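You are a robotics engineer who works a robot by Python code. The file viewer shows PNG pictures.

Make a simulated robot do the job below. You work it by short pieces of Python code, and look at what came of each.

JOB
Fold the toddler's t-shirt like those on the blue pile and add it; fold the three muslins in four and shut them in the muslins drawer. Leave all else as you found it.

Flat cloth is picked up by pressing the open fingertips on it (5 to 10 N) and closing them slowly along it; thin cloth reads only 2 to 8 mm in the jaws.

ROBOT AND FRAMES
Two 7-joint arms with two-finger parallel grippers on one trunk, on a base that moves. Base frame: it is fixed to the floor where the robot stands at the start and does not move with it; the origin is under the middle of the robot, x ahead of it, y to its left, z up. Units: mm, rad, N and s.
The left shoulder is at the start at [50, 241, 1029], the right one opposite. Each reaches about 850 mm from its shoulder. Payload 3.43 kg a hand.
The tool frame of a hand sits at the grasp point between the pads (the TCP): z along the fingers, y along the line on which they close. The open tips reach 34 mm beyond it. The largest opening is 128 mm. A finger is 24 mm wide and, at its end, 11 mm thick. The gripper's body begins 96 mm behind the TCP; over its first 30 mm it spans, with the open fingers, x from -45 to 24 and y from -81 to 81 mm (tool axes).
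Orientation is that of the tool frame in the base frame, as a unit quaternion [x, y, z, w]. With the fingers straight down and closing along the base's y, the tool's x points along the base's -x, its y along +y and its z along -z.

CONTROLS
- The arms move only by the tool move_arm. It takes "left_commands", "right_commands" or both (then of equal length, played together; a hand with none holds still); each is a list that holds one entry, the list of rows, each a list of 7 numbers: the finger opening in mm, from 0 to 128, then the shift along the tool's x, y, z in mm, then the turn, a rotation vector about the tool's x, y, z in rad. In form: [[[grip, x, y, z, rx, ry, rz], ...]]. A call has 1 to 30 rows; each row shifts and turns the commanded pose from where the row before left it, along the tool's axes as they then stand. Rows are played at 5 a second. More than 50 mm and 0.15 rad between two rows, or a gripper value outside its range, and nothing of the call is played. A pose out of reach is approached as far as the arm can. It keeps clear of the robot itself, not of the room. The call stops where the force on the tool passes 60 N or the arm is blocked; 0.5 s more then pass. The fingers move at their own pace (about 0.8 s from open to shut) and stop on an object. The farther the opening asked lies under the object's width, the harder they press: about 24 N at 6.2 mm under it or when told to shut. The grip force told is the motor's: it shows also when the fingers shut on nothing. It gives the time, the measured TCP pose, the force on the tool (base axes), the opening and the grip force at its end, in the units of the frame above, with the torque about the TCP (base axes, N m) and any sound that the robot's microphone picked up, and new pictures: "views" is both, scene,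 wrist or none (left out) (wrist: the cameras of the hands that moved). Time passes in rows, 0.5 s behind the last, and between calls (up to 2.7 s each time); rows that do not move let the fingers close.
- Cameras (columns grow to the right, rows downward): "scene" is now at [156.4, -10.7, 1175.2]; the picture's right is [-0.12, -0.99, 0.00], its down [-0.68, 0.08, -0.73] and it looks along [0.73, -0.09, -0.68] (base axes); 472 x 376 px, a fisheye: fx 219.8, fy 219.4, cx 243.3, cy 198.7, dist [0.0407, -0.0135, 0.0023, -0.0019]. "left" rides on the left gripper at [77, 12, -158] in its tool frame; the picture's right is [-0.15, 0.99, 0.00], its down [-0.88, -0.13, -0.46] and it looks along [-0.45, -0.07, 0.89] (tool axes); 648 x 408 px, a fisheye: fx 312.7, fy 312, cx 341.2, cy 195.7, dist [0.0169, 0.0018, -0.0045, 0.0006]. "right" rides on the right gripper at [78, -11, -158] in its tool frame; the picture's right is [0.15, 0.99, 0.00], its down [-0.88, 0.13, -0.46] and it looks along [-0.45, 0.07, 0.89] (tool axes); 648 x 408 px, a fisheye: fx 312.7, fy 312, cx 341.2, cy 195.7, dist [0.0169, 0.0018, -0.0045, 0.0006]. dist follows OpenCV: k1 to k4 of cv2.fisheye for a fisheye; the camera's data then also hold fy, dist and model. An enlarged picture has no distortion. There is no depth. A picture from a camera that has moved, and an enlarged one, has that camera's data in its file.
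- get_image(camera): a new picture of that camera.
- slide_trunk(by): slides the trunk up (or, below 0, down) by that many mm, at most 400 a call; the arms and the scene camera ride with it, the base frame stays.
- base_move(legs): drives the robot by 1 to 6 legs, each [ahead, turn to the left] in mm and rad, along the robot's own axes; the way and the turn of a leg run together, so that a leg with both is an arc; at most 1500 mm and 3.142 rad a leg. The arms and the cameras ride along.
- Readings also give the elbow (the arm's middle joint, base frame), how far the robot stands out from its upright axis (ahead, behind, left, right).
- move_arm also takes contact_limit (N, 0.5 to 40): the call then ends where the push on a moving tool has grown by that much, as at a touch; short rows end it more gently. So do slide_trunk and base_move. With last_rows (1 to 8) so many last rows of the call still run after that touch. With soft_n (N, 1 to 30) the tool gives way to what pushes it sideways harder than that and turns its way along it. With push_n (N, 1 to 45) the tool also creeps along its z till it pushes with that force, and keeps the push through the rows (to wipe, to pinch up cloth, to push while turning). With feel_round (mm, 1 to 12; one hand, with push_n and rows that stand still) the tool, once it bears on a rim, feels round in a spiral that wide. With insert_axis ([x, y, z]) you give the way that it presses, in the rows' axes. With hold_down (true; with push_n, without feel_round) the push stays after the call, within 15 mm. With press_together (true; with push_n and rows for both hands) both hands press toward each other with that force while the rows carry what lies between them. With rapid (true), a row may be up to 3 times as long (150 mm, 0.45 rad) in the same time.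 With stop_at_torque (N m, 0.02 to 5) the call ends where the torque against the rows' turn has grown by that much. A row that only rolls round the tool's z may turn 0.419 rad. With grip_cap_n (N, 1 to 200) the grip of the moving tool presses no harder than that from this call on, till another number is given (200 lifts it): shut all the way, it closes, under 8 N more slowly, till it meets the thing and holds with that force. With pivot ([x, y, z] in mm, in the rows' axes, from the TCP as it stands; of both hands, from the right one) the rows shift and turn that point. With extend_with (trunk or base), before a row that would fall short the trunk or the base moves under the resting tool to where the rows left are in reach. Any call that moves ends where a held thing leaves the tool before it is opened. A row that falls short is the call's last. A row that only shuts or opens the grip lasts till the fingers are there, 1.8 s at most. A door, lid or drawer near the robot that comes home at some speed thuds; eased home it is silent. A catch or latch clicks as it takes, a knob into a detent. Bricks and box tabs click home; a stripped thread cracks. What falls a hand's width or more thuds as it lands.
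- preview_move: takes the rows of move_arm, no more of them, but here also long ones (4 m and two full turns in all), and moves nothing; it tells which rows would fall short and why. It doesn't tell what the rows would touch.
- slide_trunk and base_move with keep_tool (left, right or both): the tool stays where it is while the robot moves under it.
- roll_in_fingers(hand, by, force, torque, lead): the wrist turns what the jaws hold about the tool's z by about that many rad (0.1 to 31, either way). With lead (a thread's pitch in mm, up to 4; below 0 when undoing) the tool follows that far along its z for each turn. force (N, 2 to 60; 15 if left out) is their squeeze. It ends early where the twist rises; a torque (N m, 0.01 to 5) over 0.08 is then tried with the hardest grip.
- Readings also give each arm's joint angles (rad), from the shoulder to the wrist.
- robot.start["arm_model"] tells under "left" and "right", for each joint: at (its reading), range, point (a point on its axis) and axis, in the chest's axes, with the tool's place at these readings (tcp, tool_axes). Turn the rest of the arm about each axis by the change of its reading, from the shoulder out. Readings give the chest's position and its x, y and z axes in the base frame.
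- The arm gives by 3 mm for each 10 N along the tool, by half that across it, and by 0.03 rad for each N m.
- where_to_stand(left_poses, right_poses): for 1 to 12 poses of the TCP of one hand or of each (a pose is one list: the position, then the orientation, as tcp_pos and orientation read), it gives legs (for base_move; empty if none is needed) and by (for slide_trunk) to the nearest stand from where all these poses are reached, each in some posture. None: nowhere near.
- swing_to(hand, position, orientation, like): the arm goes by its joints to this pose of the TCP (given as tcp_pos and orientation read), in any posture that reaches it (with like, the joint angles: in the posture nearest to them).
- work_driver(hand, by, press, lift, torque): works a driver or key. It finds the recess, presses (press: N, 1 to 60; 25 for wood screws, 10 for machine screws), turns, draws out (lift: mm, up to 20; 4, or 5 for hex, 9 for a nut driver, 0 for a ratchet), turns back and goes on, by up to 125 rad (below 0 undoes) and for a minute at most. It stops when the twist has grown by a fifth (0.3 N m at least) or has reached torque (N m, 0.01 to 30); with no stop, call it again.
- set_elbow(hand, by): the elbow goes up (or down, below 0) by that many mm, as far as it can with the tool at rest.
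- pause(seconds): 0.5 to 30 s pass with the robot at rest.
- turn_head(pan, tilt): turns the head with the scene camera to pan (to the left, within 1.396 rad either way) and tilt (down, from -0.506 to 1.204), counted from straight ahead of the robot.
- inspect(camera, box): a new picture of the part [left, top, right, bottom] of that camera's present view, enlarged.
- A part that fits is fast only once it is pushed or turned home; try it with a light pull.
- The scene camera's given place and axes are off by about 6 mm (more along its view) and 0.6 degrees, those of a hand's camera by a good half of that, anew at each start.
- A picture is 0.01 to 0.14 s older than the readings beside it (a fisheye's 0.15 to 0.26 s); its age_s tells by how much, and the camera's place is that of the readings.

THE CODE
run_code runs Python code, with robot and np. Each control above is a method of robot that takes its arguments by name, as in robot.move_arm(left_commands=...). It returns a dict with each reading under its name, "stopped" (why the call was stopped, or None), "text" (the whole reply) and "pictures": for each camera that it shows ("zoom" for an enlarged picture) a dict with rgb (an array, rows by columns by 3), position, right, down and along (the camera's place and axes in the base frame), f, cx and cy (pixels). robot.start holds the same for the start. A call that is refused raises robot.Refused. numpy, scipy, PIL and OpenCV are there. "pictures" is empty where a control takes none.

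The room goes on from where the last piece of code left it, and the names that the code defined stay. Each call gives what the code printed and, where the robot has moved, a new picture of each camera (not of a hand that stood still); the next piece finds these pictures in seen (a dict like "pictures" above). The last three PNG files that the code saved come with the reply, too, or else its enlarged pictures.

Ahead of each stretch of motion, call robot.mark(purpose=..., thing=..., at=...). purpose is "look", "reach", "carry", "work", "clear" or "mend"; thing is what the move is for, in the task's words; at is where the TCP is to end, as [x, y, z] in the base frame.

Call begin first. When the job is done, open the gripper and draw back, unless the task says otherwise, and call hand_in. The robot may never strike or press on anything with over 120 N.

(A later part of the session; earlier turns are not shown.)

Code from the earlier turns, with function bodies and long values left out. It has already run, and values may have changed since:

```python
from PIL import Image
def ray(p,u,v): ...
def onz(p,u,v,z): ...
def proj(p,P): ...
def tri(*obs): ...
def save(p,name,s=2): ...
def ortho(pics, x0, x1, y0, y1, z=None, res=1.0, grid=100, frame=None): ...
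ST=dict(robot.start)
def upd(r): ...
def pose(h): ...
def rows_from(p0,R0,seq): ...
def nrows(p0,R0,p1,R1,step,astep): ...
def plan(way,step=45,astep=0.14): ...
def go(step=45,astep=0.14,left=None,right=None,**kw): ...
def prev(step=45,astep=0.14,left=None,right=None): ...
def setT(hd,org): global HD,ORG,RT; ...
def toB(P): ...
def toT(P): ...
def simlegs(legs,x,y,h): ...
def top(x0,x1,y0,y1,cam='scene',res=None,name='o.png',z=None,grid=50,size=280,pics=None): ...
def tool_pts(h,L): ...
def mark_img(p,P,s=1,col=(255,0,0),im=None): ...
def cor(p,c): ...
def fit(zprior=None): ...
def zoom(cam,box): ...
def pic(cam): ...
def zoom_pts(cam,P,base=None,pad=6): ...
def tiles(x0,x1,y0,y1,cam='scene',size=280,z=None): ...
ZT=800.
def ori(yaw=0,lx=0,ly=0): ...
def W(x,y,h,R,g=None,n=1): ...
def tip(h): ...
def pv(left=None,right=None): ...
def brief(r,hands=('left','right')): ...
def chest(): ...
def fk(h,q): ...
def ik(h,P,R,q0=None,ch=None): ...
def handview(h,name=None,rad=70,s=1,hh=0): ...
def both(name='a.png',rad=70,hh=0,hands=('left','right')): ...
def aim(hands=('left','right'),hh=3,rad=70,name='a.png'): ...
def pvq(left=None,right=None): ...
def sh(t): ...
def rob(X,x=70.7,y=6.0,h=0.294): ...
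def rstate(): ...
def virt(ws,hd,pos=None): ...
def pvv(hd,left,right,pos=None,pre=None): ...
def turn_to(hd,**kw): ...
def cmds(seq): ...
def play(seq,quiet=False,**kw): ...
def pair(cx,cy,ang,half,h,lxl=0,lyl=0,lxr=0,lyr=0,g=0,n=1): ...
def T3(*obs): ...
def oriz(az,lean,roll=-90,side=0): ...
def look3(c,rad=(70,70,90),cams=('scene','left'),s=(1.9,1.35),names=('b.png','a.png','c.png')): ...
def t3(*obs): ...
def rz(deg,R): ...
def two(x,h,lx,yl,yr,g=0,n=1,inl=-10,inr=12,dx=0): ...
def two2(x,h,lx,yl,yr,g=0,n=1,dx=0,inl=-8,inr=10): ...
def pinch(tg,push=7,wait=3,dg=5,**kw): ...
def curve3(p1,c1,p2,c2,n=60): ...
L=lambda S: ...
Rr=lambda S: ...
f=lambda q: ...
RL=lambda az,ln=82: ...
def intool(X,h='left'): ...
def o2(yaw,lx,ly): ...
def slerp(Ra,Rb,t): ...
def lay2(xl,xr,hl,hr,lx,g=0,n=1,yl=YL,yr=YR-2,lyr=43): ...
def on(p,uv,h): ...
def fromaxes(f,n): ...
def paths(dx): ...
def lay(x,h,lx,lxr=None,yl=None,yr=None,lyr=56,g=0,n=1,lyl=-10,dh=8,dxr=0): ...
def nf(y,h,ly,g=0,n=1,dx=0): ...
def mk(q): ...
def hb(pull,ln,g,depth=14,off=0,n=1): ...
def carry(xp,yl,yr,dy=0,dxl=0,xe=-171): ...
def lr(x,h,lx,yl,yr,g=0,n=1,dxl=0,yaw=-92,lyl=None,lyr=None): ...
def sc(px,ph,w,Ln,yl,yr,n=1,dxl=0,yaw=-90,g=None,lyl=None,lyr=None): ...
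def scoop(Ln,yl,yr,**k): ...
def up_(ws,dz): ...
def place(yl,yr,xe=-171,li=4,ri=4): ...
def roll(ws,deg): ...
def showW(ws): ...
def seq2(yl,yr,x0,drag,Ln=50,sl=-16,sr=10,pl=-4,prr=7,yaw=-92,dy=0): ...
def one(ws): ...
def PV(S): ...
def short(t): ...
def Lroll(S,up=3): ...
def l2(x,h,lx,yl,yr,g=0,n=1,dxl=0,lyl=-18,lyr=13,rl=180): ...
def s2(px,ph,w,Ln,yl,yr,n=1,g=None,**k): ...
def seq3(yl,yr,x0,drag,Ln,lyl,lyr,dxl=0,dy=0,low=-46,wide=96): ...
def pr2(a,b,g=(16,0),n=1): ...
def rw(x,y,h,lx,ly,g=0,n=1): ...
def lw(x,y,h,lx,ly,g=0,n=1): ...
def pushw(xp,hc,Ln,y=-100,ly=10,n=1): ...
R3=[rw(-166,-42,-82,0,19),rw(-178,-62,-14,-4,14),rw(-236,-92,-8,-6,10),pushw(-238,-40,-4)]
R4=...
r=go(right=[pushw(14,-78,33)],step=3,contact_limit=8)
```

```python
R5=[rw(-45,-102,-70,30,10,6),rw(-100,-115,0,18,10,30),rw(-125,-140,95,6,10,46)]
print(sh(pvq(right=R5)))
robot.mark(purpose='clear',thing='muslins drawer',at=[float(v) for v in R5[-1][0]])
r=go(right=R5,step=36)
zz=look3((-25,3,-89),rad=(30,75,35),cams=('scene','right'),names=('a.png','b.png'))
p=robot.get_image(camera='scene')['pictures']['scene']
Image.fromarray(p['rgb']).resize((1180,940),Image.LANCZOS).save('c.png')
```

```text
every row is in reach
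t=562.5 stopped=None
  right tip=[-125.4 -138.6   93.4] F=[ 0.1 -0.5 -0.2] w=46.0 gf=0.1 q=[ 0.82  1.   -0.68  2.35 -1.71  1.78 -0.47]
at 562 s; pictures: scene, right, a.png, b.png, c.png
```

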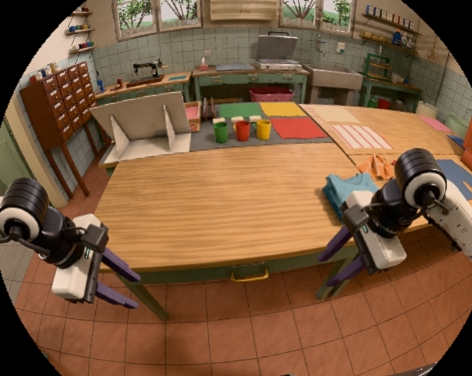

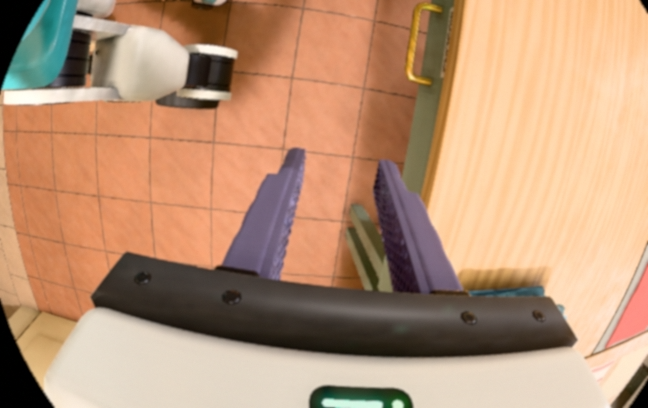

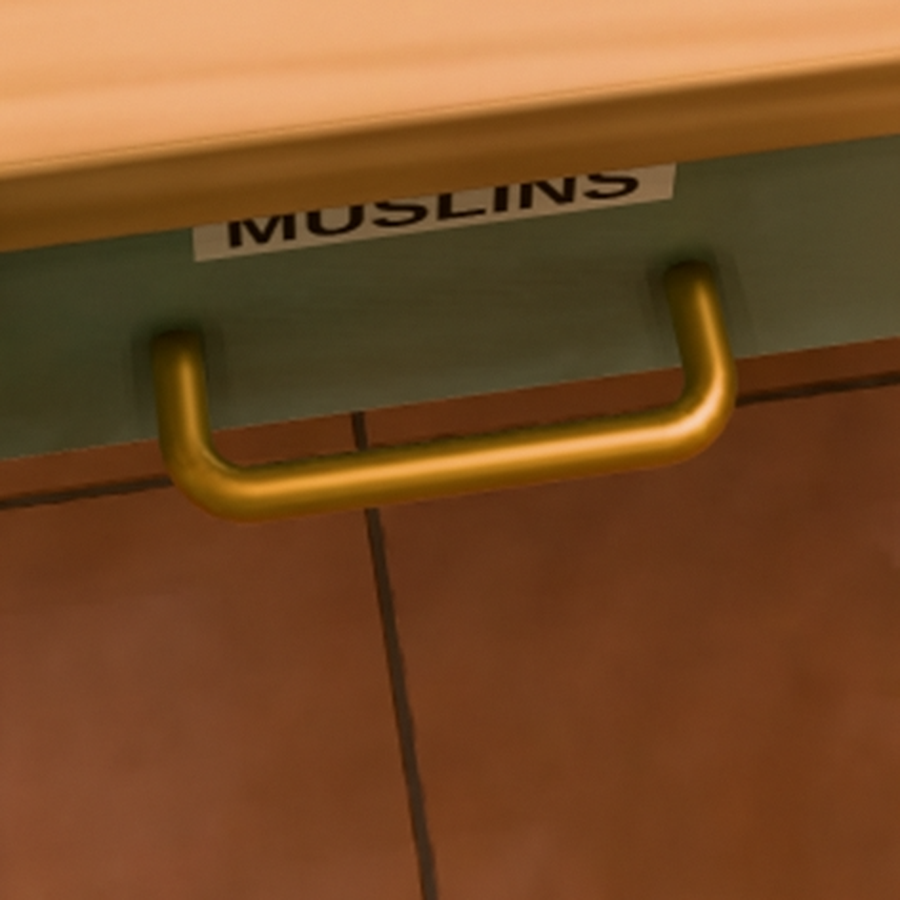

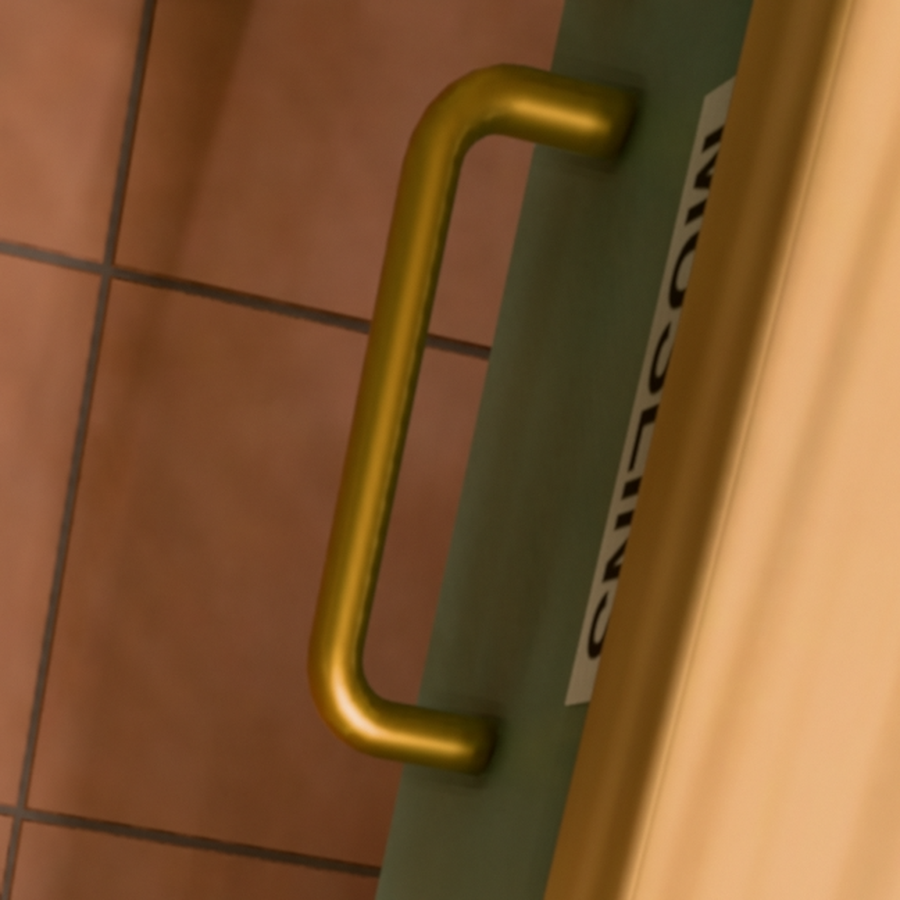

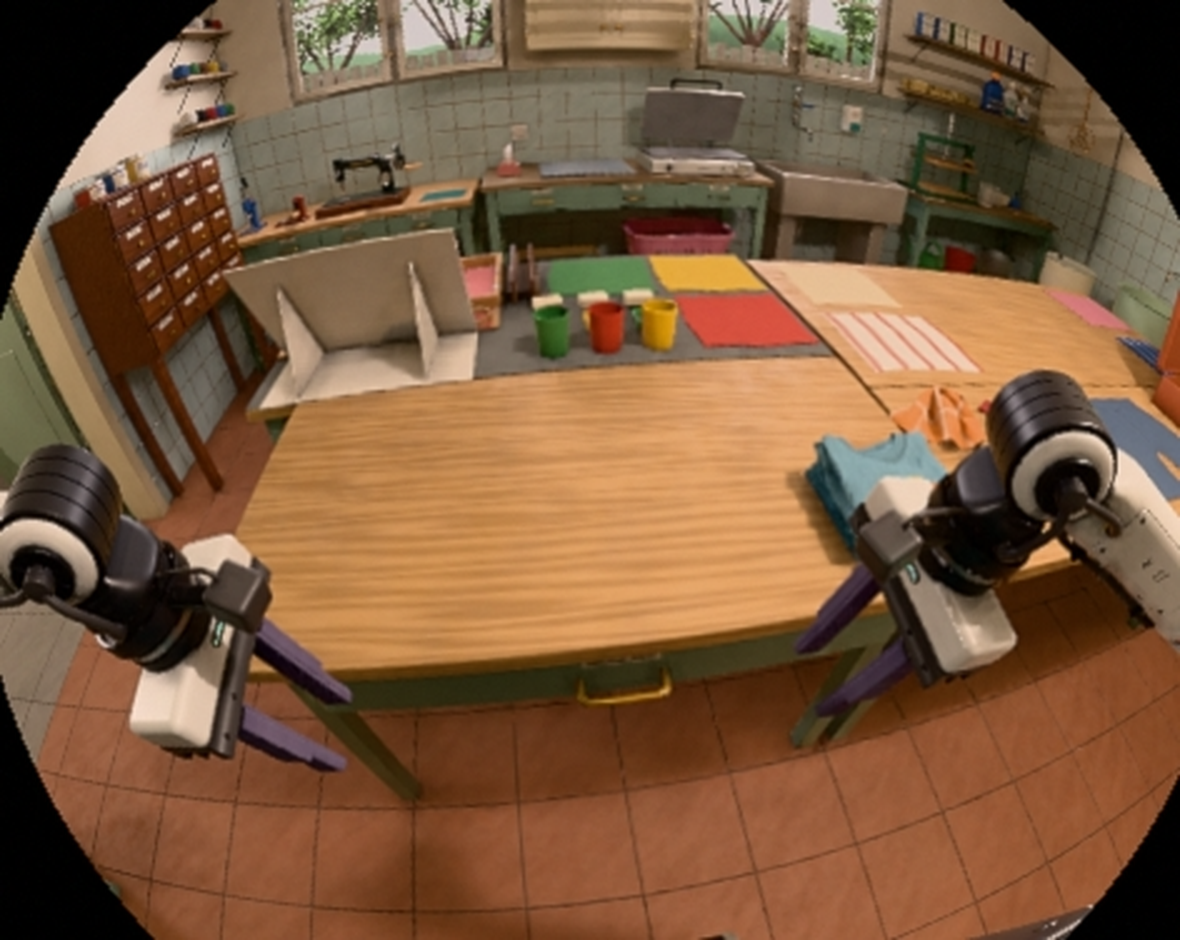

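```python
print('bar mid (scene)',on(zz[0],(465,462),-89),' bar mid (right)',on(zz[1],(383,420),-89))
print(t3((zz[0],207,480),(zz[1],452,120)))
print(t3((zz[0],703,420),(zz[1],348,712)))
print(tip('left'),tip('right'),ST['left_grip_width'],ST['right_grip_width'])
```

```text
bar mid (scene) [-25.5   0.2 -89. ]  bar mid (right) [-31.4   1.3 -89. ]
(array([-28.3,  47.1, -83. ]), array([3.4, 3.4]))
(array([-25.9, -45.9, -88.6]), array([1.5, 1.5]))
[-122.96063814  252.04509688   96.28232017] [-125.44742429 -138.62069263   93.43121351] 45.6 46.0
at 562 s; pictures: none, as the robot has not moved
```

Request:
hand_in()

```text
Handed in.
```

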